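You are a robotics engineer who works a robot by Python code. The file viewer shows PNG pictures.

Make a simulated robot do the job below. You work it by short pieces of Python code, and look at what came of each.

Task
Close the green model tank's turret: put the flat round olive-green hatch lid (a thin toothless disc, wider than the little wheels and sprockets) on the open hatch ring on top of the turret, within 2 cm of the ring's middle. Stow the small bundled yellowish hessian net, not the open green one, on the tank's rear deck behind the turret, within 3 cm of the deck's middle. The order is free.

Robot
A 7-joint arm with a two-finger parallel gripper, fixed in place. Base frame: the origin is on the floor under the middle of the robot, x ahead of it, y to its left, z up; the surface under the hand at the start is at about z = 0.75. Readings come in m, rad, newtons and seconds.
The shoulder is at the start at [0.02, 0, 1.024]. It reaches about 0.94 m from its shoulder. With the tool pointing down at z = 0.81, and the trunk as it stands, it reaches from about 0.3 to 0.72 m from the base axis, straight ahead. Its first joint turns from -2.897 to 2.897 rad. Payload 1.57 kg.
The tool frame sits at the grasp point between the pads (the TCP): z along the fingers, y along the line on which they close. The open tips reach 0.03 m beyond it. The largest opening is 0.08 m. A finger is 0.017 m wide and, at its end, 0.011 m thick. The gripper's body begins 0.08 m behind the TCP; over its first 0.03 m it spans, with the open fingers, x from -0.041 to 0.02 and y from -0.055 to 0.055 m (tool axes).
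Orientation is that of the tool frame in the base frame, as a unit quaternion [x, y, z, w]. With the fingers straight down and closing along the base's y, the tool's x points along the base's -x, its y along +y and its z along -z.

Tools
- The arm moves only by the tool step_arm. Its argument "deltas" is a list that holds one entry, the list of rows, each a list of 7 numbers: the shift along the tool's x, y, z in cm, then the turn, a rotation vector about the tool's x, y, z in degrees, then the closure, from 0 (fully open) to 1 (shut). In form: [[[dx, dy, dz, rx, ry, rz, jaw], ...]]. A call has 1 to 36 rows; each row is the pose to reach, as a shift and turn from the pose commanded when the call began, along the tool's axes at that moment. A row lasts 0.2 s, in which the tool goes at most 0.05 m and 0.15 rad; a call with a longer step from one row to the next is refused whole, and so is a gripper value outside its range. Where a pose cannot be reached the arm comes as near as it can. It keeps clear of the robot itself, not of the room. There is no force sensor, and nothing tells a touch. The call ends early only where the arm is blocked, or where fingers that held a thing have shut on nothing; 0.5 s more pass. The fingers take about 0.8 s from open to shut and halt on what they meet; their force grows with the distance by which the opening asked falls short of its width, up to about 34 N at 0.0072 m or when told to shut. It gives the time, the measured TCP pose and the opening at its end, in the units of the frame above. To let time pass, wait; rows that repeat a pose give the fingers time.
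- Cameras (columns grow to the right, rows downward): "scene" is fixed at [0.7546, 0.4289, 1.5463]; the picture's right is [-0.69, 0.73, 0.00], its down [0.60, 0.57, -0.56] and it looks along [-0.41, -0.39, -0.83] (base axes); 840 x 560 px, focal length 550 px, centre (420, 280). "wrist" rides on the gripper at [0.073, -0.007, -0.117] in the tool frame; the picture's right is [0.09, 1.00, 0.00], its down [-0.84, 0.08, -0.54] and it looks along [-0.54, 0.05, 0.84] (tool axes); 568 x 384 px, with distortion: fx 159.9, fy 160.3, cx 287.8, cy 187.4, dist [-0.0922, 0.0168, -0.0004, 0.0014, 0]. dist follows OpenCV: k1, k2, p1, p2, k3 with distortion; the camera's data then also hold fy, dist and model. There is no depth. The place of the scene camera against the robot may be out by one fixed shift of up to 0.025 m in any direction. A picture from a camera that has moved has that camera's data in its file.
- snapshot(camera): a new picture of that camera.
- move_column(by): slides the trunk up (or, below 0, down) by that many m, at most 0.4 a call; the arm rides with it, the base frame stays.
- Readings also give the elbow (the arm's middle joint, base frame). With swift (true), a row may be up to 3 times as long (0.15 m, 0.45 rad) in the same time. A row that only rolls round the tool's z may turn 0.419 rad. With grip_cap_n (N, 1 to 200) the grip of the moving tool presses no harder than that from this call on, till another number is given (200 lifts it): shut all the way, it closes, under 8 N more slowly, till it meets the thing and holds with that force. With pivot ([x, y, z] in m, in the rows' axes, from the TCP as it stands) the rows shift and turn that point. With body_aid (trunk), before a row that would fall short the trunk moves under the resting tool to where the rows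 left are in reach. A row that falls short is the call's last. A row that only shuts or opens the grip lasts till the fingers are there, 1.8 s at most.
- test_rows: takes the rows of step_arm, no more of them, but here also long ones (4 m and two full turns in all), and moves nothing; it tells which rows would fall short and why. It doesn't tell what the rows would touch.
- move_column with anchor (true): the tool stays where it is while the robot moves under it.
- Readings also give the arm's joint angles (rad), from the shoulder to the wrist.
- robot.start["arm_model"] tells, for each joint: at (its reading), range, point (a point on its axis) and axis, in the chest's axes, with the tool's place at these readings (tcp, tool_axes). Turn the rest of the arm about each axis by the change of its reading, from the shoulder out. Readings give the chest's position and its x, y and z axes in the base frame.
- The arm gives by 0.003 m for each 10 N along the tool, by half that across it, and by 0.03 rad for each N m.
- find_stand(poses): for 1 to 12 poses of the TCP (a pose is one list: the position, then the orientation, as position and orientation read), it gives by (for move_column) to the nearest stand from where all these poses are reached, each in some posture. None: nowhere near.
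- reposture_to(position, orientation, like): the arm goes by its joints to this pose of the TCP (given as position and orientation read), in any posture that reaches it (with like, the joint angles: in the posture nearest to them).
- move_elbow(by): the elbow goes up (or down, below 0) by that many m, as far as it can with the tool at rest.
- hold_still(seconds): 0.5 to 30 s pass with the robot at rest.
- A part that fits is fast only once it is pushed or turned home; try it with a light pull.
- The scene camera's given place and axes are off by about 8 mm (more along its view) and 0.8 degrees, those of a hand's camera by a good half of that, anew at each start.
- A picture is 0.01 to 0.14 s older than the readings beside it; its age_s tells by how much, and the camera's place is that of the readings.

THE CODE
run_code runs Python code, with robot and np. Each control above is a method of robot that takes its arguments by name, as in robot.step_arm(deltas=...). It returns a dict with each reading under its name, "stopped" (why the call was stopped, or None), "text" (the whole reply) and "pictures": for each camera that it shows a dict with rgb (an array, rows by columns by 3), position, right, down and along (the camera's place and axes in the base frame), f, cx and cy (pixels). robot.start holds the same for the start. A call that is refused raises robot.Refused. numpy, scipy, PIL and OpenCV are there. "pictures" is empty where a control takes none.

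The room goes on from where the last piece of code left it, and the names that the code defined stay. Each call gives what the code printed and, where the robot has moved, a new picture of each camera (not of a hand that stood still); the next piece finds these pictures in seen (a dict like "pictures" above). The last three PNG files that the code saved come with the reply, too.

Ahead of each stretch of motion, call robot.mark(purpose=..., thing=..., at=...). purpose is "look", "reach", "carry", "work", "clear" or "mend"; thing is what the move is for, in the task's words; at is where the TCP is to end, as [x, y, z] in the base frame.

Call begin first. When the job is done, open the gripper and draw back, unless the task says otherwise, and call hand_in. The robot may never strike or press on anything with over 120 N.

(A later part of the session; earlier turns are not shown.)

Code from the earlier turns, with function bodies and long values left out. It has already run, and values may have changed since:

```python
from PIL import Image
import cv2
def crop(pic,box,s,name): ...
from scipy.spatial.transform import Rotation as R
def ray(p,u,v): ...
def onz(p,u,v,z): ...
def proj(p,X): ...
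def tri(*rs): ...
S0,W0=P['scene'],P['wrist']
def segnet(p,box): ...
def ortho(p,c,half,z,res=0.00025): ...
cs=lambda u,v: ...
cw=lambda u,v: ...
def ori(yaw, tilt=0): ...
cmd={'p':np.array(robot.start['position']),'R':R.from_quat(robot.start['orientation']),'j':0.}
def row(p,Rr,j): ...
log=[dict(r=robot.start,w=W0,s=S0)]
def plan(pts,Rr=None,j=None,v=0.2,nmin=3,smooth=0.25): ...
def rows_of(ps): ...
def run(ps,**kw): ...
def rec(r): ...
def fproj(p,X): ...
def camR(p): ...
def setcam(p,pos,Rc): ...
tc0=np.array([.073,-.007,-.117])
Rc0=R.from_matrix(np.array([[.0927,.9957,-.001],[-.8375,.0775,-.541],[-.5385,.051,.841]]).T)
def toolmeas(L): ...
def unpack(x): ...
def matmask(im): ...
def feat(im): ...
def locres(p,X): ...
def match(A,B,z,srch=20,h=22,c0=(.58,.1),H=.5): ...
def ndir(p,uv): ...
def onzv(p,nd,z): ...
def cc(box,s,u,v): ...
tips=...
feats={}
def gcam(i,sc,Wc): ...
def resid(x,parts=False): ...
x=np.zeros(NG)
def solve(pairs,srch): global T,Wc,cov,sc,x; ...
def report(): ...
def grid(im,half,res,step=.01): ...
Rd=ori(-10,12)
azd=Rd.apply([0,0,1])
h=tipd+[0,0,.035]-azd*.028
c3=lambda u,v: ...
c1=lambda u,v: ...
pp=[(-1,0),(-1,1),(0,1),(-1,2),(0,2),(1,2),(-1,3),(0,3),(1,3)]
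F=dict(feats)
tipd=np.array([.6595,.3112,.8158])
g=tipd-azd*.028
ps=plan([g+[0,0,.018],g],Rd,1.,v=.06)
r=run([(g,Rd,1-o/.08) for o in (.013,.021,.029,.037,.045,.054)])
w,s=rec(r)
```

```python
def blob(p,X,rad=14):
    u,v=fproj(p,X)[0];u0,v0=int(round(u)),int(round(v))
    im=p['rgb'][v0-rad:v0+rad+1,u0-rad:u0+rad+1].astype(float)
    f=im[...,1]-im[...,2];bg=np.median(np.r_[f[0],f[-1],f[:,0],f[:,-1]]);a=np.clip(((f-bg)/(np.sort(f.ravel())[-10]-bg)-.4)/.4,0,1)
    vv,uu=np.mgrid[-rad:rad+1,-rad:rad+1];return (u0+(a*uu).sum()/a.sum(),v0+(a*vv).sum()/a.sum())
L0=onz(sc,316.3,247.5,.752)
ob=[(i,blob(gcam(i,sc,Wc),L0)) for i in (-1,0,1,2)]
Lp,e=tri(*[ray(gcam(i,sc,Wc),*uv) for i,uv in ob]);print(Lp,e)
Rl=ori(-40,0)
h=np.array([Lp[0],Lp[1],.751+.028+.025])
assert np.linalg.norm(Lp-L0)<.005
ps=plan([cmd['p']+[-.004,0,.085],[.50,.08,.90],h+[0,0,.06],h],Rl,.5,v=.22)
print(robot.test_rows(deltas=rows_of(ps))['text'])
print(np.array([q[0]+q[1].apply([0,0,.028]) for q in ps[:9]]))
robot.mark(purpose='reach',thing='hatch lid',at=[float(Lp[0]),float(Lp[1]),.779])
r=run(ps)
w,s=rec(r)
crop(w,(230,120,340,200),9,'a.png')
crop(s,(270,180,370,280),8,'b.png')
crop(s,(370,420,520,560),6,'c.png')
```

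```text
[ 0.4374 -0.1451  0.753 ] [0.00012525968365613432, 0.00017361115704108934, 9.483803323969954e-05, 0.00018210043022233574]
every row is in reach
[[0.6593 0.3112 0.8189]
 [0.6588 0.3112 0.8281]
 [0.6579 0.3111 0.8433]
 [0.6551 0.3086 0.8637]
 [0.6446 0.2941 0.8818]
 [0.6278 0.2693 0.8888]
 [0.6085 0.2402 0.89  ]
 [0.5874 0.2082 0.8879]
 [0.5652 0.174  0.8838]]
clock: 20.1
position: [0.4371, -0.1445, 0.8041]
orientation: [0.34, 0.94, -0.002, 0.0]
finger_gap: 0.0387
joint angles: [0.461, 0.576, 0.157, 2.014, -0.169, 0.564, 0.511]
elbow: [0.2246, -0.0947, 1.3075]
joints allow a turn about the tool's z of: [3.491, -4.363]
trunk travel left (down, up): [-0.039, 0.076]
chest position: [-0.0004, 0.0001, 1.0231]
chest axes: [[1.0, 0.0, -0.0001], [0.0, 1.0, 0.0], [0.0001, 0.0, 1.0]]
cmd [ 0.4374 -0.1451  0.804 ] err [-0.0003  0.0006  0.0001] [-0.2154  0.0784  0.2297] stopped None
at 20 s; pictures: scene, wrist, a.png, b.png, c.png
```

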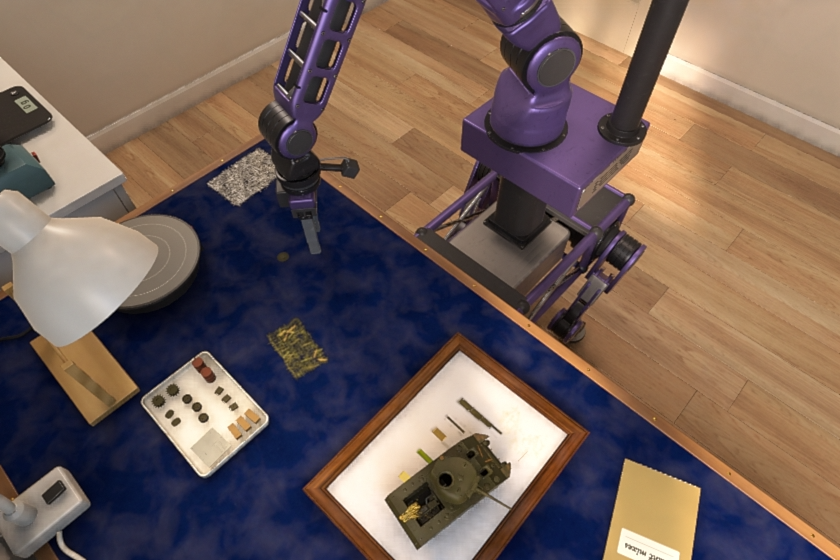

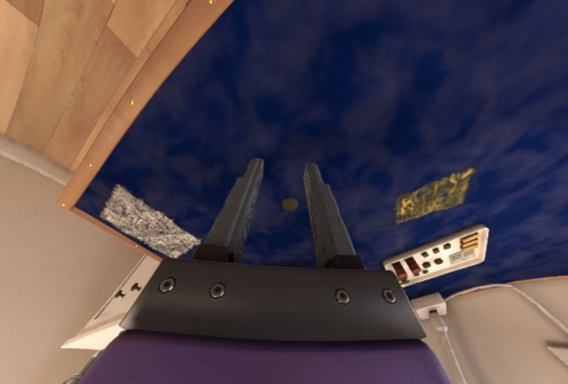

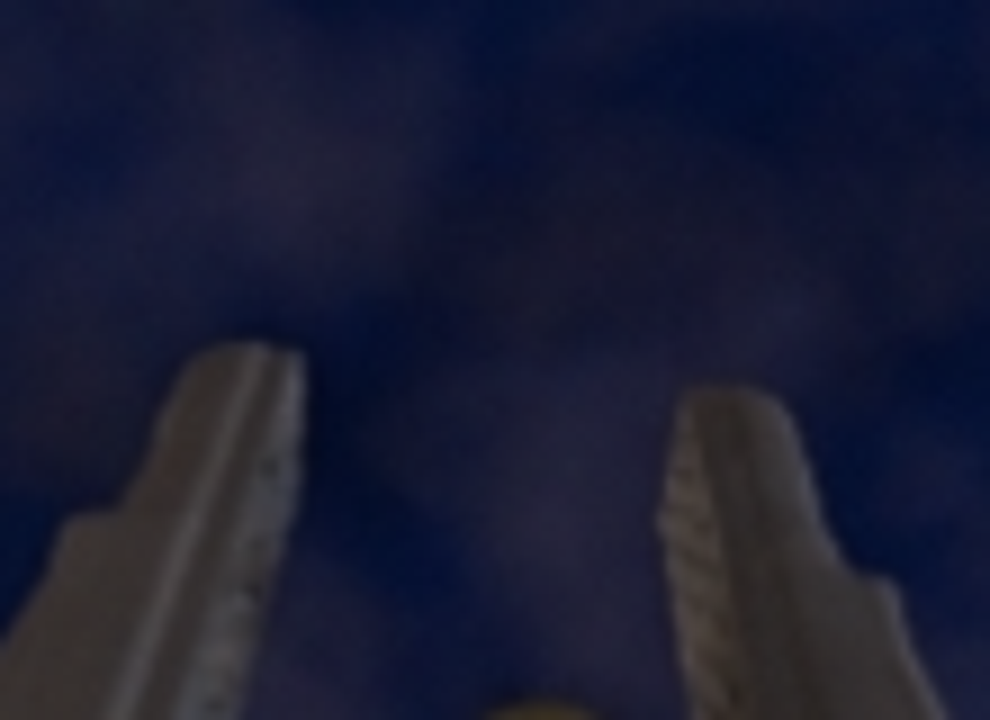

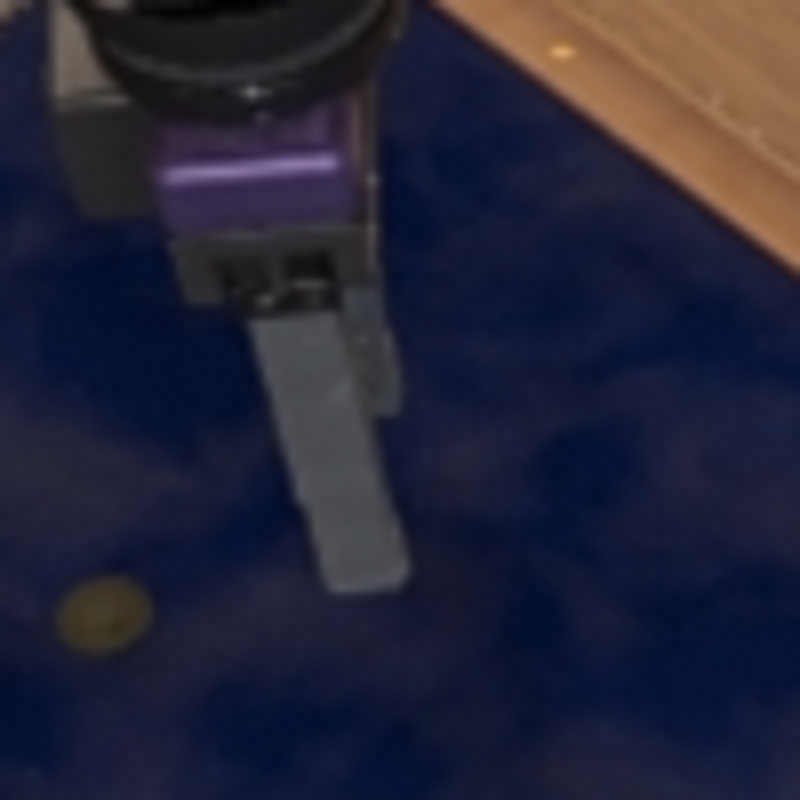

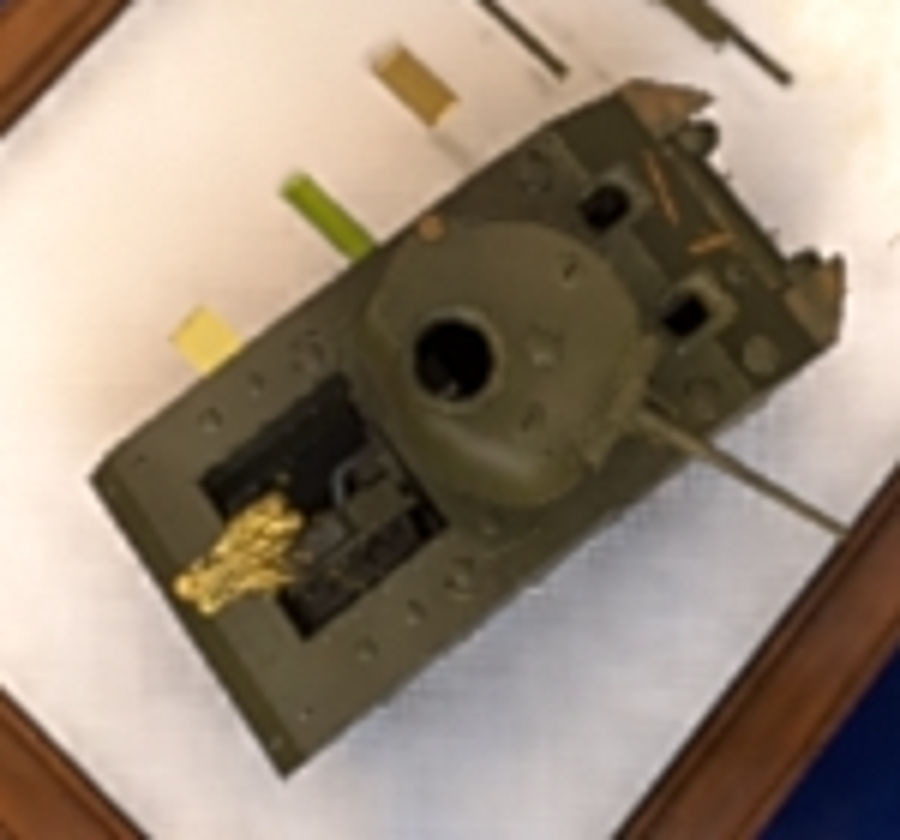

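```python
for i,L in enumerate(log):
    im=L['s']['rgb'][225:285,255:345].astype(float);f=cv2.GaussianBlur(im[...,1]-im[...,2],(0,0),2);v,u=np.unravel_index(f.argmax(),f.shape);print(i,L['r']['clock'],u+255,v+225)
im=seen['scene']['rgb'][225:285,255:345].astype(float);f=cv2.GaussianBlur(im[...,1]-im[...,2],(0,0),2);print(np.unravel_index(f.argmax(),f.shape))
c5=lambda u,v:cc((220,90),7,u,v)
feats['hatch'].append((5,c5(462,194)));feats['bay rl'].append((5,c5(309,501)));feats['bay rr'].append((5,c5(588,528)));feats['ant'].append((5,c5(183,12)));feats['peri2'].append((5,c5(673,158)));feats['cap r1'].append((5,c5(719,327)))
for (sx,sy),uv in zip([(1,-1),(1,1),(-1,1)],[(250,482),(654,513),(633,607)]): tips.append((5,'w',sx,sy,c5(*uv)))
for (sx,sy),uv in zip([(1,-1),(-1,-1),(1,1),(-1,1)],[(305,349),(304,483),(678,391),(656,515)]): tips.append((6,'w',sx,sy,cc((230,120),9,*uv)))
pp=[(-1,5),(0,5),(-1,6),(0,6),(1,6),(2,6)]
solve(pp,8);solve(pp,4);report();print(resid(x,True)['tips']*.6)
def sat(i): return dict(sc,rgb=log[i]['s']['rgb'])
L0=onz(sc,283,256.5,.752)
for S_,W_ in [(sat(6),Wc[6]),(dict(sc,rgb=seen['scene']['rgb']),dict(Wc[6],rgb=seen['wrist']['rgb']))]:
    print(tri(*[ray(p,*blob(p,L0,12)) for p in (S_,W_)]),[onz(p,*blob(p,L0,12),.751+x[12]) for p in (S_,W_)])
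print(T[6][0],np.degrees((T[6][1]*cmd['R'].inv()).as_rotvec()))
Image.fromarray(log[6]['w']['rgb'][185:225,270:310]).resize((800,800),Image.BICUBIC).point(lambda v:min(255,v*2.5)).save('a.png')
Image.fromarray(log[2]['w']['rgb'][172:212,84:124]).resize((800,800),Image.BICUBIC).point(lambda v:min(255,v*2.5)).save('b.png')
```

```text
0 0.0 316 248
1 3.2 316 248
2 8.4 316 248
3 12.0 316 248
4 13.6 316 248
5 15.3 316 248
6 20.1 282 257
(np.int64(31), np.int64(28))
x [-3.7983  4.3525  5.7163 -0.4049 -9.4767 -2.2388  6.0266 -0.2909  8.2327
 -6.72    1.6681 -0.4781  0.9218 -1.8277 -0.2619  0.9229]
sd [0.2947 0.2296 1.5032 0.8912 0.9082 1.4971 0.9216 0.7425 1.7435 0.4817
 0.6005 1.3691 1.5084 1.4887 0.1574 0.3676]
[[ 0.0598  0.5562  0.233   0.572  -0.8709 -1.2934]
 [-0.3884 -0.3359 -0.1824  0.348  -0.2359  0.8263]
 [ 0.2555 -0.5344 -0.4524  0.5834  0.1098  0.122 ]
 [ 0.5741  0.1606  0.2133 -0.5098  0.4677  0.6586]
 [ 0.      0.     -0.     -0.      0.     -0.    ]
 [-0.4059  0.0016  0.2372 -0.1617 -0.6622  0.6252]
 [-0.1147  0.1527 -0.0941 -1.0786  1.0195 -1.0361]]
prior 29 0.57; (-1, 0) 208 0.17; (-1, 1) 110 0.37; (0, 1) 107 0.43; (-1, 2) 77 0.67; (0, 2) 77 0.71; (1, 2) 54 0.71; (-1, 3) 43 0.32; (0, 3) 19 0.35; (1, 3) 17 0.48; (-1, 5) 19 0.26; (0, 5) 7 0.51; (-1, 6) 87 0.68; (0, 6) 73 0.65; (1, 6) 39 0.69; (2, 6) 31 0.91; tips 19 0.58; feats 32 0.37; 
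[ 0.0309  0.2847  0.7264 -0.0909 -0.6592 -0.3348 -0.2607 -0.1971  0.1975
  0.1991 -0.1361 -0.2004 -0.1795 -0.2201 -0.1806 -0.2059 -0.1823  0.3983
  0.0331  0.17    0.5318 -0.4218  0.0432 -0.1291 -0.2684 -0.3002  0.229
  0.3279  0.4679  0.9943 -0.1337  0.477  -0.2487  0.1122  0.2504 -0.5553
  0.3357 -0.1502]
(array([ 0.4931, -0.1746,  0.7523]), [0.0002761831370884013, 0.0002761831370883494]) [array([ 0.493 , -0.1752,  0.7519]), array([ 0.4932, -0.1745,  0.7519])]
(array([ 0.4931, -0.1746,  0.7523]), [0.0002628094911218018, 0.0002628094911218332]) [array([ 0.493 , -0.1752,  0.7519]), array([ 0.4932, -0.1745,  0.7519])]
[ 0.4368 -0.1434  0.8038] [-0.3244  0.0884  0.1104]
at 20 s; pictures: a.png, b.png
```

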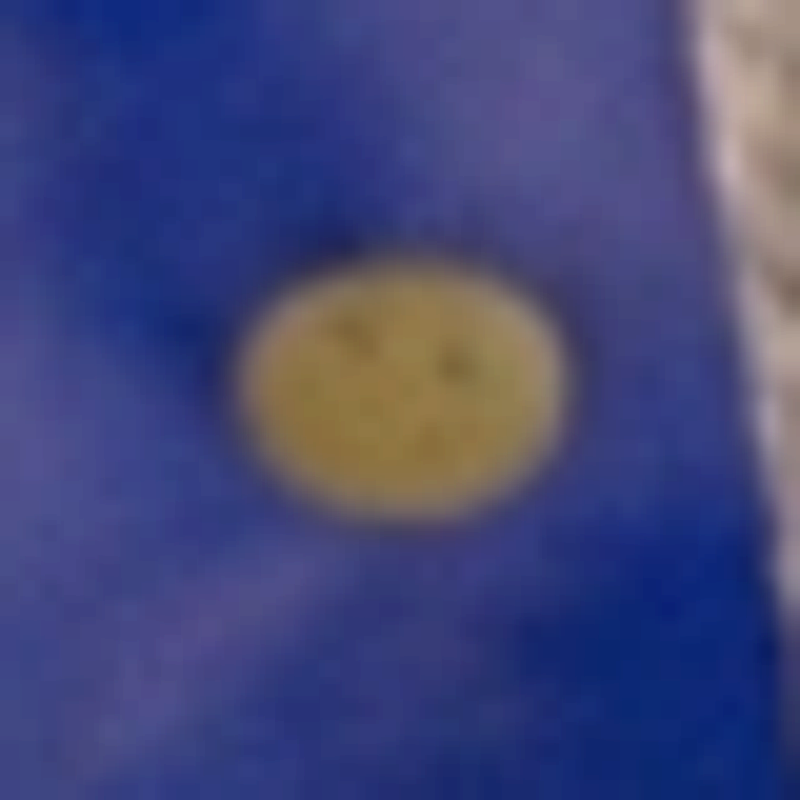

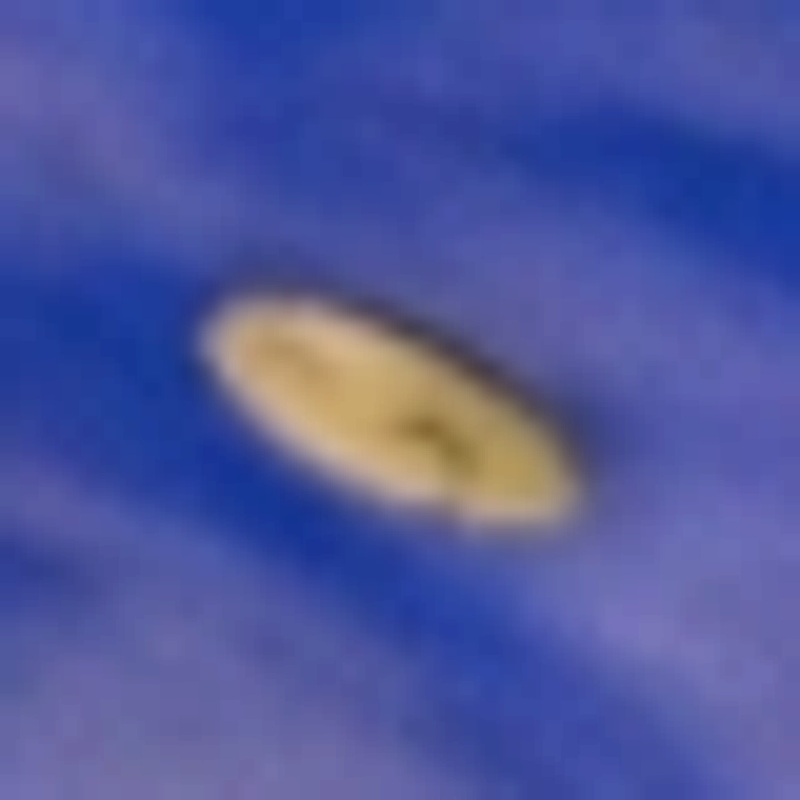

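```python
def tiph(x,i):
    sc_,Wc_,T_=unpack(x);return (T_[i][0]+T_[i][1].apply([0,0,.03+x[13]]))[2]-.75-x[12]
def sdof(f):
    J=np.array([(f(x+1e-6*e)-f(x))/1e-6 for e in np.eye(len(x))]);return np.sqrt(J@cov@J)
print(tiph(x,6),sdof(lambda x:tiph(x,6)))
# rectify the fingers' near faces (tool plane x=+.0085) for each gap
camT=setcam(W0,tc0+x[:3],R.from_rotvec(x[3:6])*Rc0)
def face(i,sy,xx=.0085,res=.0001):
    g=log[i]['r']['finger_gap']
    yy=sy*(g/2+np.arange(-.006,.018,res));zz=np.arange(.036,.0,-res)
    X=np.stack(np.broadcast_arrays(xx,yy[None],zz[:,None]),-1)
    uv=fproj(camT,X.reshape(-1,3)).reshape(len(zz),len(yy),2).astype(np.float32)
    im=cv2.remap(log[i]['w']['rgb'],uv[...,0],uv[...,1],cv2.INTER_CUBIC)
    im=(255*(im/255.)**.55).astype(np.uint8)
    im[::6,60]=(255,0,0);im[::6,170]=(255,0,0);im[60,::6]=(255,0,0);im[80,::6]=(0,255,0)
    return im
Image.fromarray(np.vstack([np.hstack([face(i,sy) for i in (0,1,5,6,2)]) for sy in (-1,1)])).save('a.png')
Image.fromarray(np.hstack([grid(ortho(Wc[6],(.4932,-.1745),.02,.752,.0001),.02,.0001,.005),grid(ortho(Wc[2],Lp[:2],.02,.753,.0001),.02,.0001,.005),grid(ortho(Wc[5],(.6021,.3195),.02,.8344,.0001),.02,.0001,.005)])).point(lambda v:255*(v/255)**.6).save('b.png')
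```

```text
0.024735333160988412 0.0004913217733747333
at 20 s; pictures: a.png, b.png
```

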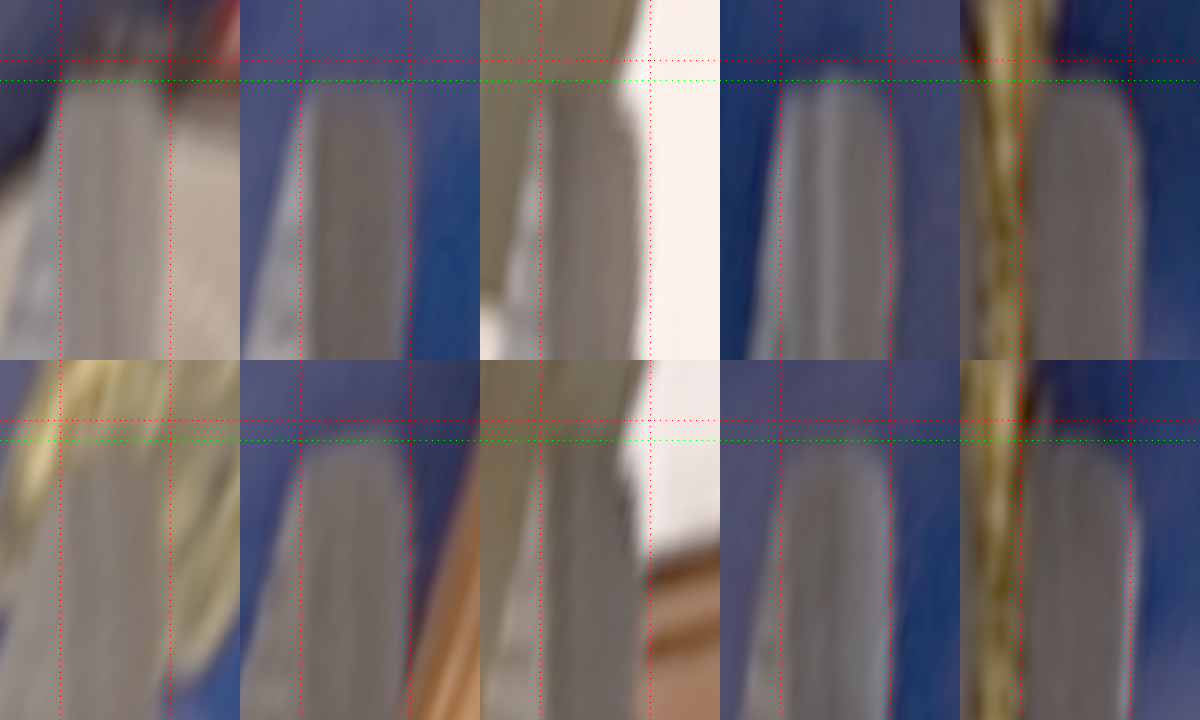

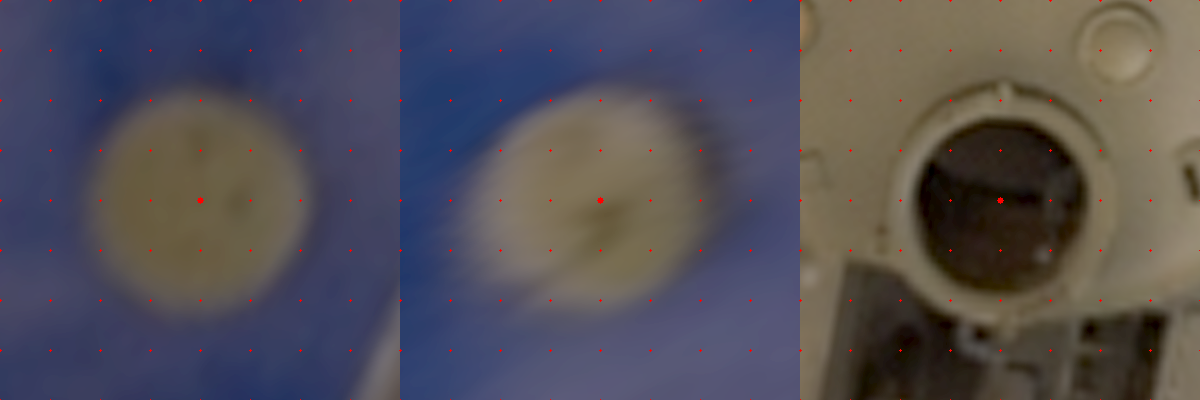

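```python
Lp=np.array([.4931,-.1745,.7523])
g=np.array([Lp[0]+.0005,Lp[1]-.0012,.7789])
robot.mark(purpose='reach',thing='hatch lid',at=list(map(float,g)))
r=run(plan([g+[0,0,.026],g+[0,0,.012],g],Rl,.58,v=.075))
w,s=rec(r)
pp=[(-1,7),(0,7),(6,7)]
solve(pp,8);solve(pp,4);report()
print(T[7][0],np.degrees((T[7][1]*cmd['R'].inv()).as_rotvec()),'tip height',tiph(x,7))
def bright(pic,box,s,name,g=.6):
    im=Image.fromarray(pic['rgb']).crop(box);im.resize((im.width*s,im.height*s),Image.BICUBIC).point(lambda v:255*(v/255)**g).save(name)
bright(w,(245,140,325,200),12,'a.png')
```

```text
clock: 22.2
position: [0.4916, -0.176, 0.7802]
orientation: [0.341, 0.94, 0.0, 0.0]
finger_gap: 0.0331
joint angles: [0.485, 0.744, 0.171, 1.773, -0.192, 0.641, 0.49]
elbow: [0.2591, -0.1188, 1.2644]
joints allow a turn about the tool's z of: [3.491, -4.189]
trunk travel left (down, up): [-0.039, 0.076]
chest position: [-0.0007, 0.0002, 1.0227]
chest axes: [[1.0, 0.0, 0.0003], [0.0, 1.0, -0.0001], [-0.0003, 0.0001, 1.0]]
cmd [ 0.4936 -0.1757  0.7789] err [-0.002  -0.0003  0.0013] [0.     0.     0.1219] stopped None
x [-3.7455  4.4     5.6344 -0.2696 -9.6785 -1.8923  6.125  -0.3783  8.4415
 -6.7788  1.698  -0.9705  1.0812 -1.8799 -0.2584  0.9382]
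sd [0.2839 0.2168 1.4925 0.8165 0.8435 1.4148 0.8934 0.7183 1.7098 0.4465
 0.541  1.2886 1.495  1.4777 0.1573 0.3642]
[[-0.1352  0.5163  0.3995  0.5811 -0.585  -1.3865]
 [-0.4792 -0.3424 -0.0946  0.4147 -0.061   0.7175]
 [ 0.1664 -0.5529 -0.3719  0.6523  0.2862  0.0178]
 [ 0.5873  0.0672  0.2867 -0.4791  0.5625  0.6142]
 [-0.      0.     -0.      0.     -0.      0.    ]
 [-0.3868 -0.0942  0.2946 -0.2064 -0.5804  0.5759]
 [-0.3285  0.1022 -0.0156 -0.8601  1.1128 -1.1073]
 [ 0.5552  0.3055 -0.5479 -0.6835 -0.7788  0.3508]]
prior 32 0.57; (-1, 0) 208 0.17; (-1, 1) 110 0.37; (0, 1) 107 0.43; (-1, 2) 77 0.67; (0, 2) 77 0.71; (1, 2) 54 0.71; (-1, 3) 43 0.32; (0, 3) 19 0.35; (1, 3) 17 0.49; (-1, 5) 19 0.26; (0, 5) 7 0.51; (-1, 6) 87 0.68; (0, 6) 73 0.65; (1, 6) 39 0.69; (2, 6) 31 0.91; (-1, 7) 49 0.65; (0, 7) 46 0.67; (6, 7) 29 0.84; tips 19 0.58; feats 32 0.37; 
[ 0.4928 -0.175   0.7795] [-0.1104 -0.0598  0.0927] tip height 0.0002688090476016577
at 22 s; pictures: scene, wrist, a.png
```

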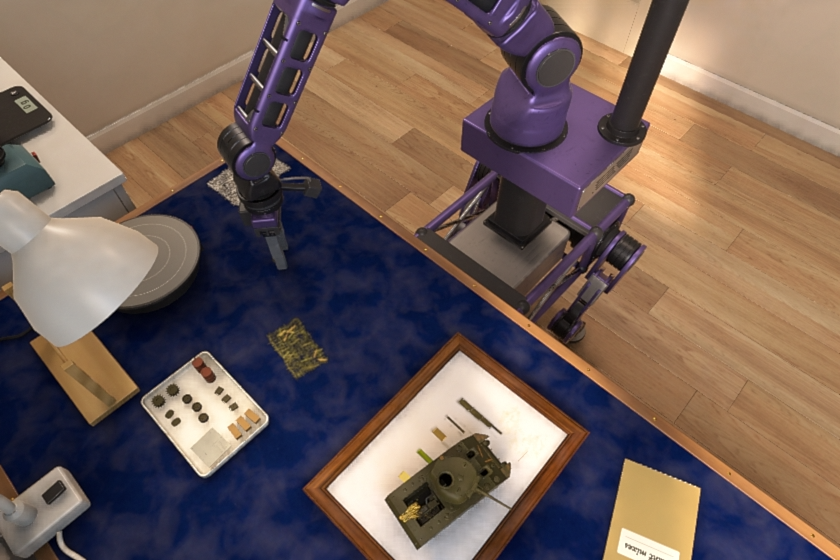

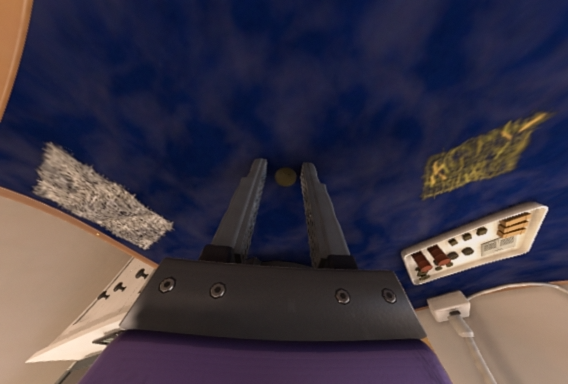

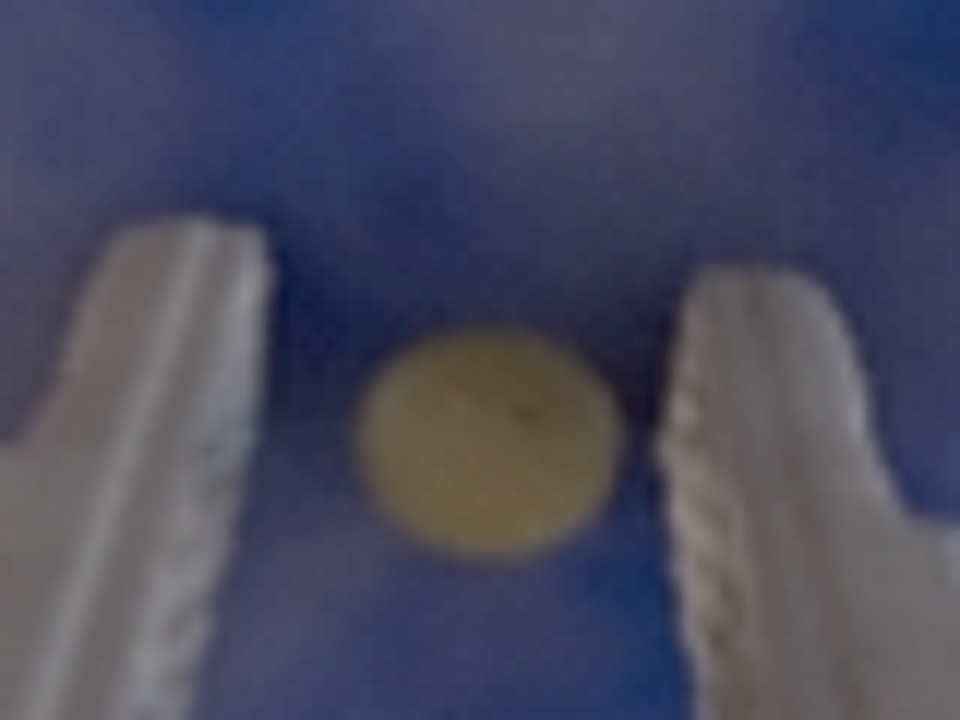

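```python
for p in (Wc[7],dict(Wc[7],rgb=seen['wrist']['rgb']),dict(Wc[7],rgb=robot.snapshot(camera='wrist')['pictures']['wrist']['rgb'])):
    X=onz(p,285.5,176.5,.7523);uv=blob(p,X,12);X=onz(p,*uv,.7523);print(uv,X,T[7][1].inv().apply(X-T[7][0]))
print(onz(Wc[6],*blob(Wc[6],Lp,12),.7523))
Image.fromarray(np.hstack([grid(ortho(p,(.4932,-.1745),.05,.752,.00025),.05,.00025,.01) for p in (sat(6),Wc[6],Wc[7])])).point(lambda v:255*(v/255)**.6).save('b.png')
bright(log[7]['s'],(250,220,310,280),12,'a.png')
```

```text
(np.float64(285.14118999204317), np.float64(176.58540358942622)) [ 0.501  -0.179   0.7523] [-0.0088  0.0022  0.0272]
(np.float64(285.1284006401205), np.float64(176.53082933258025)) [ 0.501  -0.179   0.7523] [-0.0088  0.0022  0.0272]
(np.float64(285.17404280719705), np.float64(176.55943549074786)) [ 0.501  -0.1789  0.7523] [-0.0088  0.0022  0.0272]
[ 0.4928 -0.1744  0.7523]
at 22 s; pictures: b.png, a.png
```

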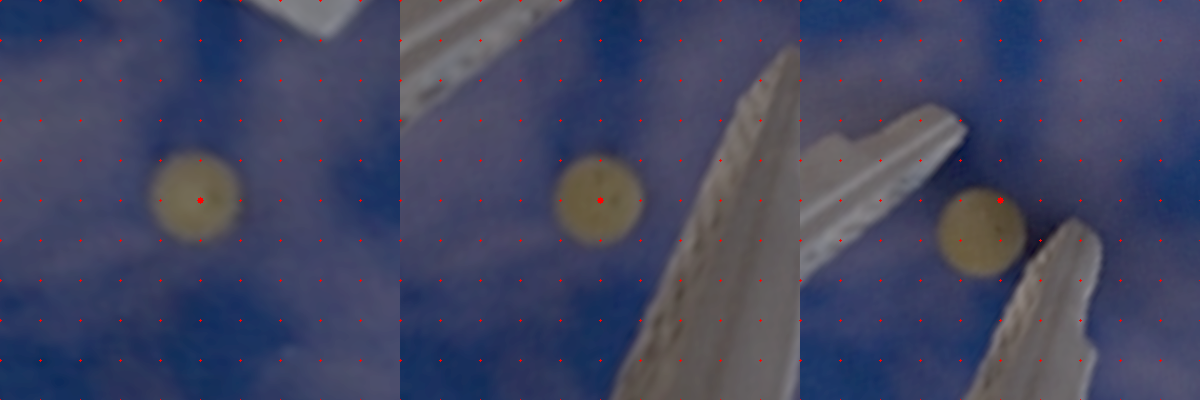

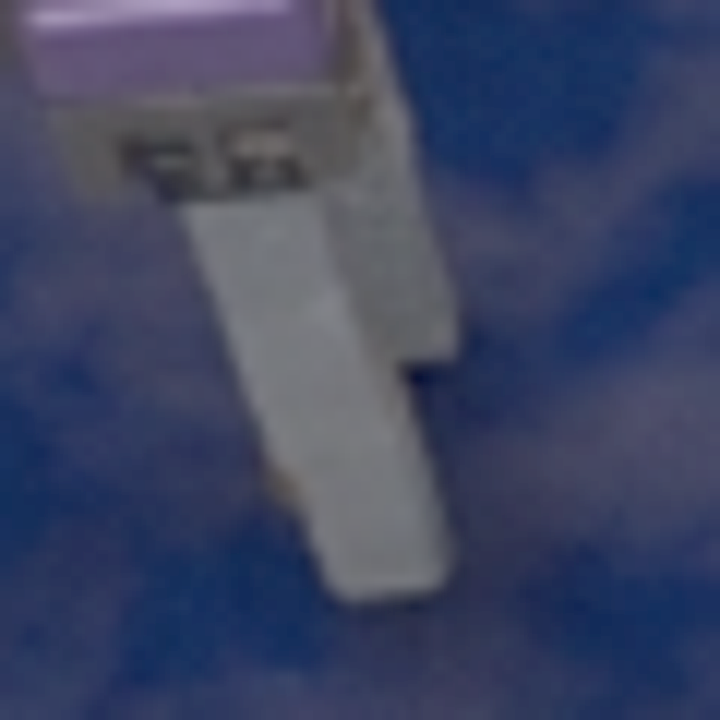

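```python
def lidtool(w,zt=.0272):
    p=dict(setcam(W0,tc0+x[:3],R.from_rotvec(x[3:6])*Rc0),rgb=w['rgb'])
    return onz(p,*blob(p,np.array([0,0,zt]),13),zt)
g=cmd['p']+[.0082,-.004,0]
robot.mark(purpose='reach',thing='hatch lid',at=list(map(float,g)))
p0=cmd['p'].copy()
r=run([(p0+(g-p0)*a+[0,0,dz],Rl,cmd['j']) for a,dz in [(.2,.002),(.7,.0025),(1,.0012),(1,0)]])
w,s=rec(r)
d=lidtool(w);print('lid in tool',d)
bright(w,(245,140,325,200),12,'a.png')
if abs(d[0])<.002 and abs(d[1])<.003:
    r=run([(g,Rl,1.)],grip_cap_n=8)
    w,s=rec(r);print(lidtool(w))
    bright(w,(245,140,325,200),12,'b.png')
```

```text
clock: 23.3
position: [0.5009, -0.178, 0.7801]
orientation: [0.341, 0.94, 0.0, 0.0]
finger_gap: 0.0331
joint angles: [0.485, 0.759, 0.171, 1.738, -0.19, 0.658, 0.485]
elbow: [0.2618, -0.1216, 1.2624]
joints allow a turn about the tool's z of: [3.491, -4.189]
trunk travel left (down, up): [-0.039, 0.076]
chest position: [-0.0006, 0.0002, 1.0226]
chest axes: [[1.0, 0.0, 0.0002], [0.0, 1.0, -0.0001], [-0.0002, 0.0001, 1.0]]
cmd [ 0.5018 -0.1797  0.7789] err [-0.0009  0.0017  0.0012] [0.     0.     0.1219] stopped None
lid in tool [-0.0001  0.0003  0.0272]
clock: 24.5
position: [0.5011, -0.178, 0.7801]
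orientation: [0.341, 0.94, 0.0, 0.0]
finger_gap: 0.0206
joint angles: [0.483, 0.761, 0.169, 1.738, -0.19, 0.66, 0.487]
elbow: [0.2618, -0.1216, 1.2624]
joints allow a turn about the tool's z of: [3.491, -4.189]
trunk travel left (down, up): [-0.039, 0.076]
chest position: [-0.0006, 0.0001, 1.0226]
chest axes: [[1.0, 0.0, 0.0002], [0.0, 1.0, -0.0001], [-0.0002, 0.0001, 1.0]]
cmd [ 0.5018 -0.1797  0.7789] err [-0.0007  0.0017  0.0012] [0.     0.     0.1219] stopped None
[-0.0004  0.0012  0.0272]
at 25 s; pictures: scene, wrist, a.png, b.png
```

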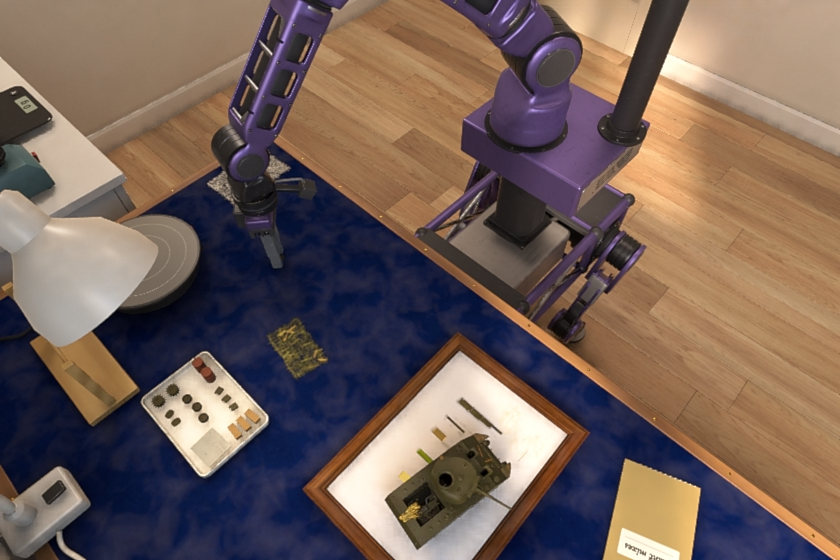

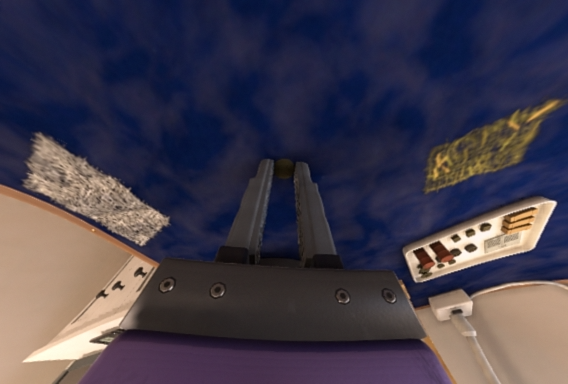

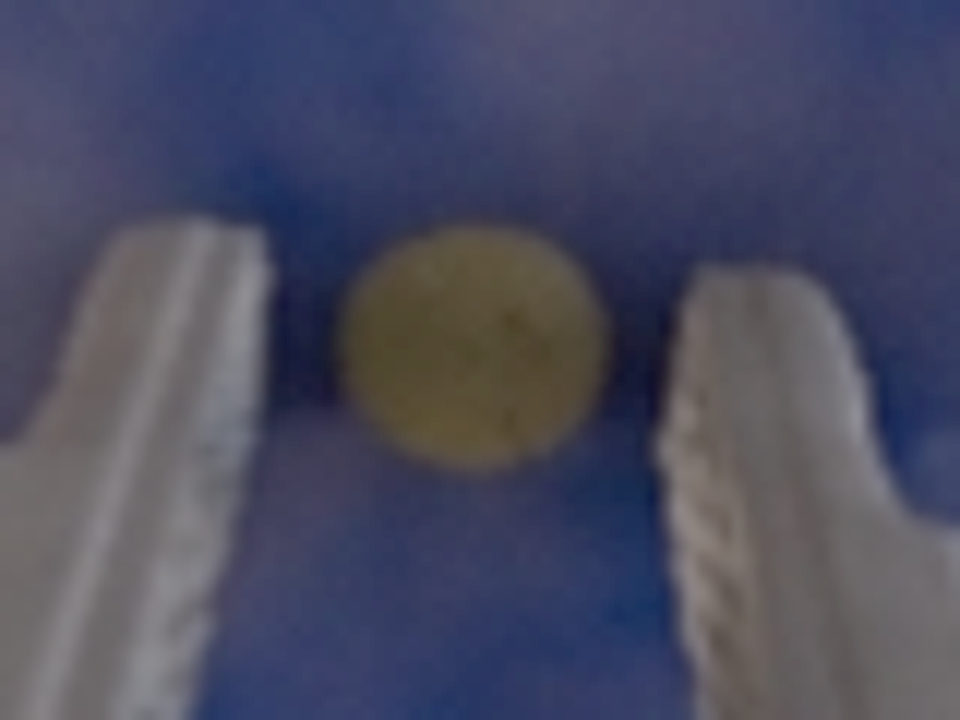

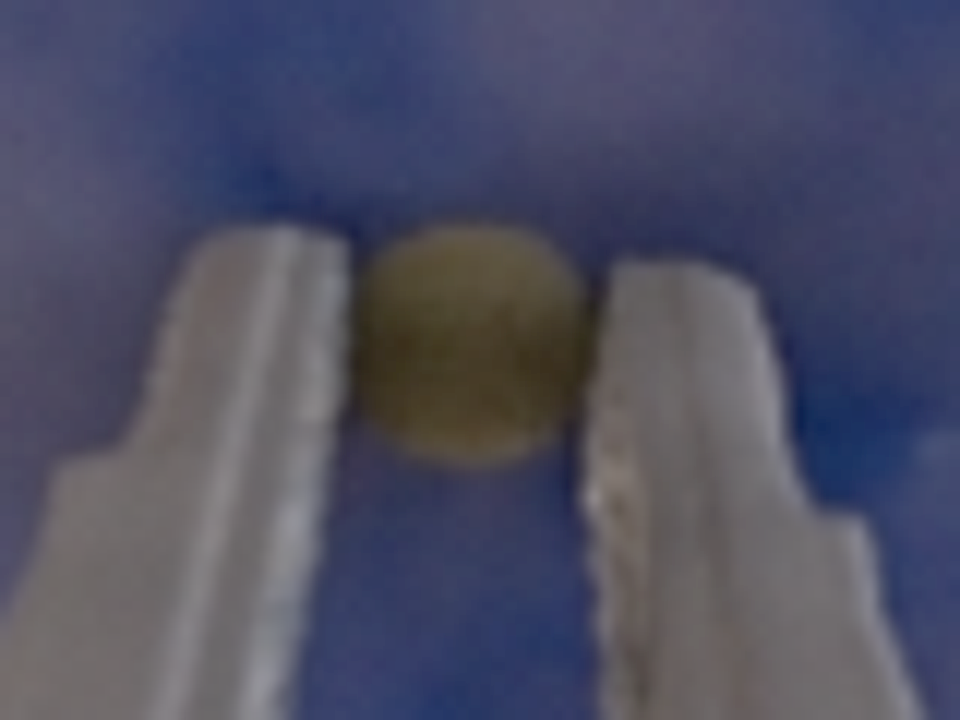

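```python
Hh,_=tri(*[ray(gcam(i,sc,Wc),*uv) for i,uv in feats['hatch']]);print(Hh)
g=Hh+[.0011,-.001,.0282]
h=g+[0,0,.018]
robot.mark(purpose='carry',thing='hatch lid',at=list(map(float,g)))
ps=plan([cmd['p']+[0,0,.08],[.51,.10,.90],h+[0,0,.04],h],Rl,1.,v=.2)
t=robot.test_rows(deltas=rows_of(ps))['text'];print(t)
assert 'every row' in t
r=run(ps)
w,s=rec(r)
bright(w,(235,110,335,200),10,'a.png')
crop(s,(370,420,520,560),6,'b.png')
```

```text
[0.6024 0.3195 0.8344]
every row is in reach
clock: 29.7
position: [0.6031, 0.319, 0.8804]
orientation: [0.341, 0.94, 0.0, 0.0]
finger_gap: 0.0206
joint angles: [-0.403, 1.009, 0.223, 0.908, -0.199, 1.243, 1.285]
elbow: [0.3164, 0.1346, 1.189]
joints allow a turn about the tool's z of: [1.92, -4.538]
trunk travel left (down, up): [-0.039, 0.076]
chest position: [-0.0006, 0.0001, 1.0229]
chest axes: [[1.0, 0.0, 0.0001], [0.0, 1.0, 0.0], [-0.0001, 0.0, 1.0]]
cmd [0.6035 0.3185 0.8806] err [-0.0004  0.0005 -0.0002] [0.     0.     0.1219] stopped None
at 30 s; pictures: scene, wrist, a.png, b.png
```

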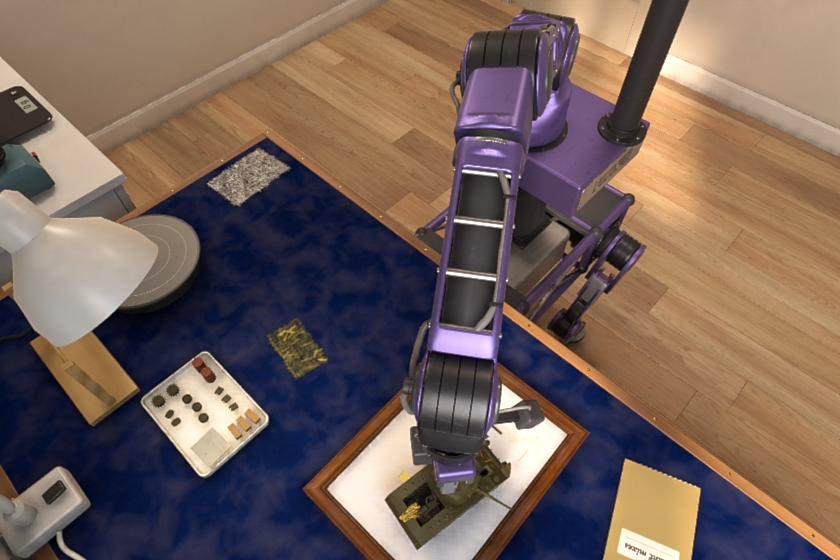

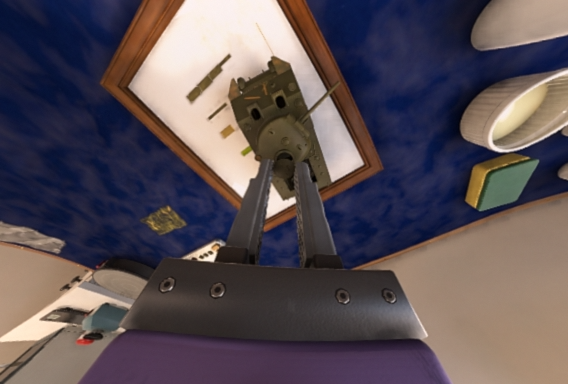

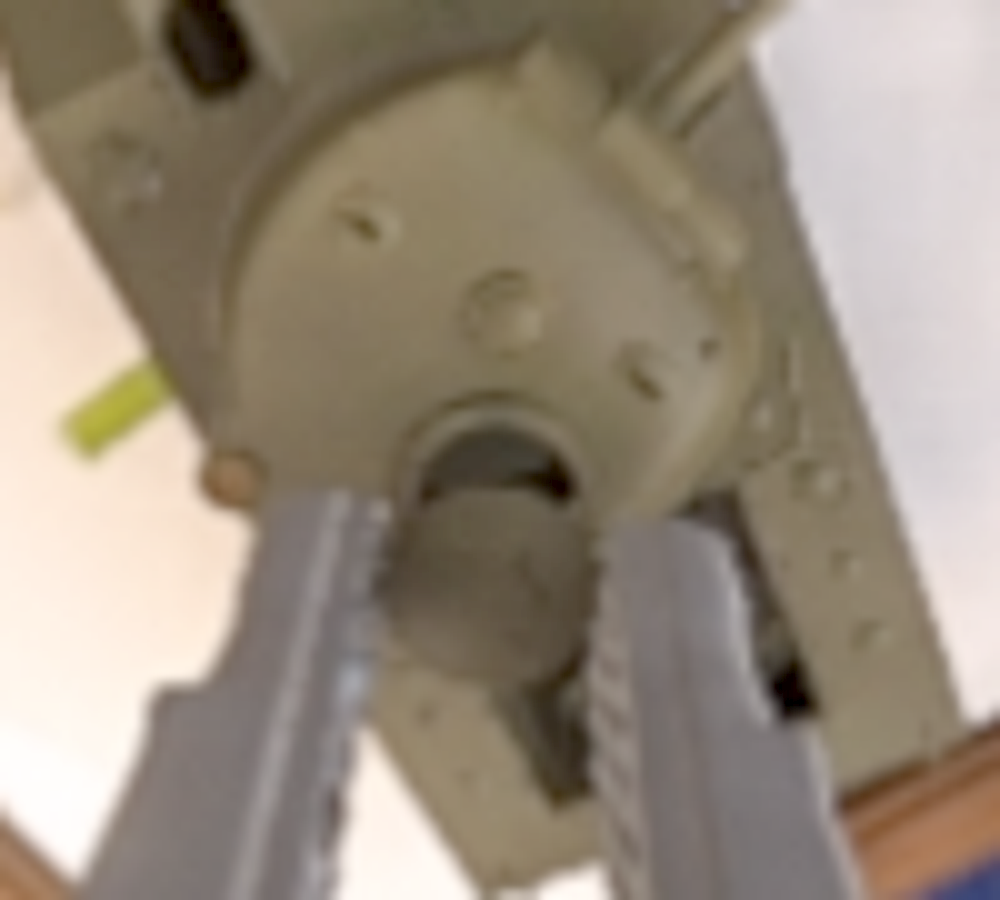

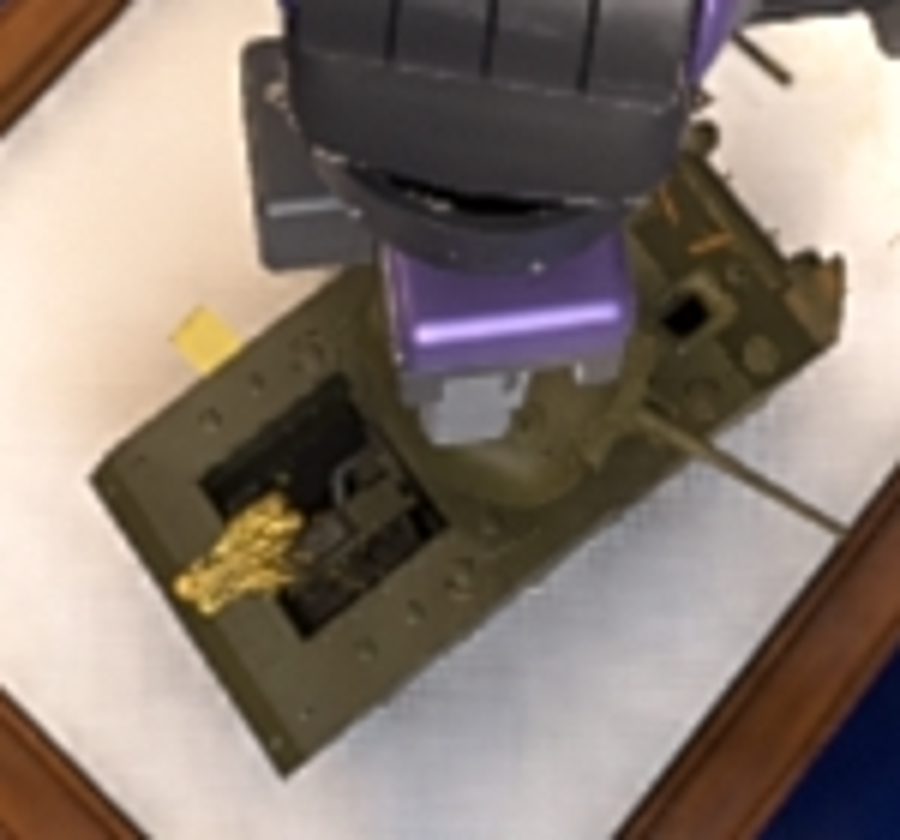

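```python
k=len(log)-1;print(k)
ck=lambda u,v:cc((235,110),10,u,v)
for n,uv in {'ant':(233,479),'peri1':(360,223),'peri2':(644,380),'vent':(505,316),'cap r1':(818,485),'cap r3':(869,634)}.items(): feats[n].append((k,ck(*uv)))
pp=[(-1,k),(0,k),(3,k)]
solve(pp,6);report()
for n,ob in feats.items(): print(n,*map(np.array,tri(*[ray(gcam(i,sc,Wc),*uv) for i,uv in ob])))
Hh,_=tri(*[ray(gcam(i,sc,Wc),*uv) for i,uv in feats['hatch']])
print(T[k][0],np.degrees((T[k][1]*cmd['R'].inv()).as_rotvec()))
zl=T[k][0][2]-.027
Lc=onz(Wc[k],*ck(491,587),zl);print('lid',Lc,'hatch',Hh)
def circ(im,rs,res):
    im=(255*(im/255.)**.6).astype(np.uint8);n=im.shape[0]
    for rr in rs:
        for a in np.arange(0,6.28,.15): cv2.circle(im,(int(n/2+rr/res*np.cos(a)),int(n/2+rr/res*np.sin(a))),1,(255,0,0),-1)
    return im
A=[np.hstack([circ(ortho(p,Hh,.018,Hh[2],.0001),(.0085,.0112),.0001) for p in ps_]) for ps_ in [(sc,Wc[3],Wc[5]),(Wc[k],Wc[1],Wc[0])]]
Image.fromarray(np.vstack(A)).save('a.png')
Image.fromarray(circ(ortho(Wc[k],Lc,.018,zl,.00006),(.011,),.00006)).save('b.png')
bright(log[2]['w'],(425,255,505,305),12,'c.png')
print([(fproj(Wc[2],Hh+[0,0,dz])[0]-[425,255]+.5)*12 for dz in (0,.002)])
```

```text
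10
x [-3.7419  4.4036  5.4773 -0.3001 -9.655  -1.8622  6.0938 -0.4363  8.4409
 -6.708   1.7176 -0.9438  1.1052 -2.0269 -0.2576  0.9455]
sd [0.2772 0.2071 1.3897 0.7548 0.7727 1.261  0.7621 0.6424 1.5969 0.4308
 0.5298 1.1212 1.3901 1.3915 0.1573 0.3631]
[[-0.1819  0.5034  0.1754  0.7053 -0.7564 -1.3136]
 [-0.4753 -0.3586 -0.2127  0.4752 -0.0978  0.8737]
 [ 0.1833 -0.5636 -0.499   0.6644  0.2753  0.1163]
 [ 0.4346  0.1679  0.3309 -0.2205 -0.3859  0.7341]
 [ 0.     -0.      0.      0.     -0.     -0.    ]
 [-0.3432 -0.0477  0.2481 -0.0814 -0.5433  0.4079]
 [-0.3304  0.1153 -0.171  -0.8455  1.1061 -1.031 ]
 [ 0.5471  0.3296 -0.6991 -0.6911 -0.7959  0.4114]
 [-0.     -0.      0.     -0.     -0.      0.    ]
 [ 0.      0.      0.     -0.      0.     -0.    ]
 [ 0.1453 -0.1444  0.778   0.0842  1.3097 -0.2886]]
prior 41 0.53; (-1, 0) 208 0.17; (-1, 1) 110 0.37; (0, 1) 107 0.43; (-1, 2) 77 0.67; (0, 2) 77 0.71; (1, 2) 54 0.71; (-1, 3) 43 0.3; (0, 3) 19 0.35; (1, 3) 17 0.53; (-1, 5) 19 0.26; (0, 5) 7 0.52; (-1, 6) 87 0.68; (0, 6) 73 0.65; (1, 6) 39 0.69; (2, 6) 31 0.91; (-1, 7) 49 0.65; (0, 7) 46 0.67; (6, 7) 29 0.84; (-1, 10) 112 0.34; (0, 10) 100 0.36; (3, 10) 88 0.36; tips 19 0.58; feats 38 0.43; 
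hatch [0.6024 0.3196 0.8344] [0.0002 0.0004 0.0003 0.0001]
bay rl [0.6523 0.2932 0.8112] [0.0012 0.0013 0.0003 0.0003]
bay rr [0.6608 0.3315 0.8098] [0.0003 0.0003 0.0001]
bay fr [0.6242 0.3389 0.8123] [0.0006 0.0006]
ant [0.5848 0.2972 0.8333] [0.0002 0.0004 0.0002 0.0004]
peri1 [0.5712 0.3253 0.8347] [0.0001 0.0002 0.0002]
peri2 [0.6006 0.3392 0.8336] [0.0002 0.0002 0.0003 0.0002]
vent [0.5873 0.3315 0.833 ] [0.0001 0.0001 0.0001]
cap r1 [0.6301 0.3474 0.8119] [0.0002 0.0004 0.0007 0.0009]
cap r2 [0.642  0.3443 0.8129] [0.0001 0.0001]
cap r3 [0.6538 0.3419 0.8099] [0.0001 0.0002 0.0003]
cap l3 [0.643  0.2861 0.8104] [0.0005 0.0005]
[0.6033 0.319  0.881 ] [-0.0469  0.0566  0.1018]
lid [0.6031 0.3191 0.854 ] hatch [0.6024 0.3196 0.8344]
[array([464.3848, 419.8291]), array([477.5665, 440.3629])]
at 30 s; pictures: a.png, b.png, c.png
```

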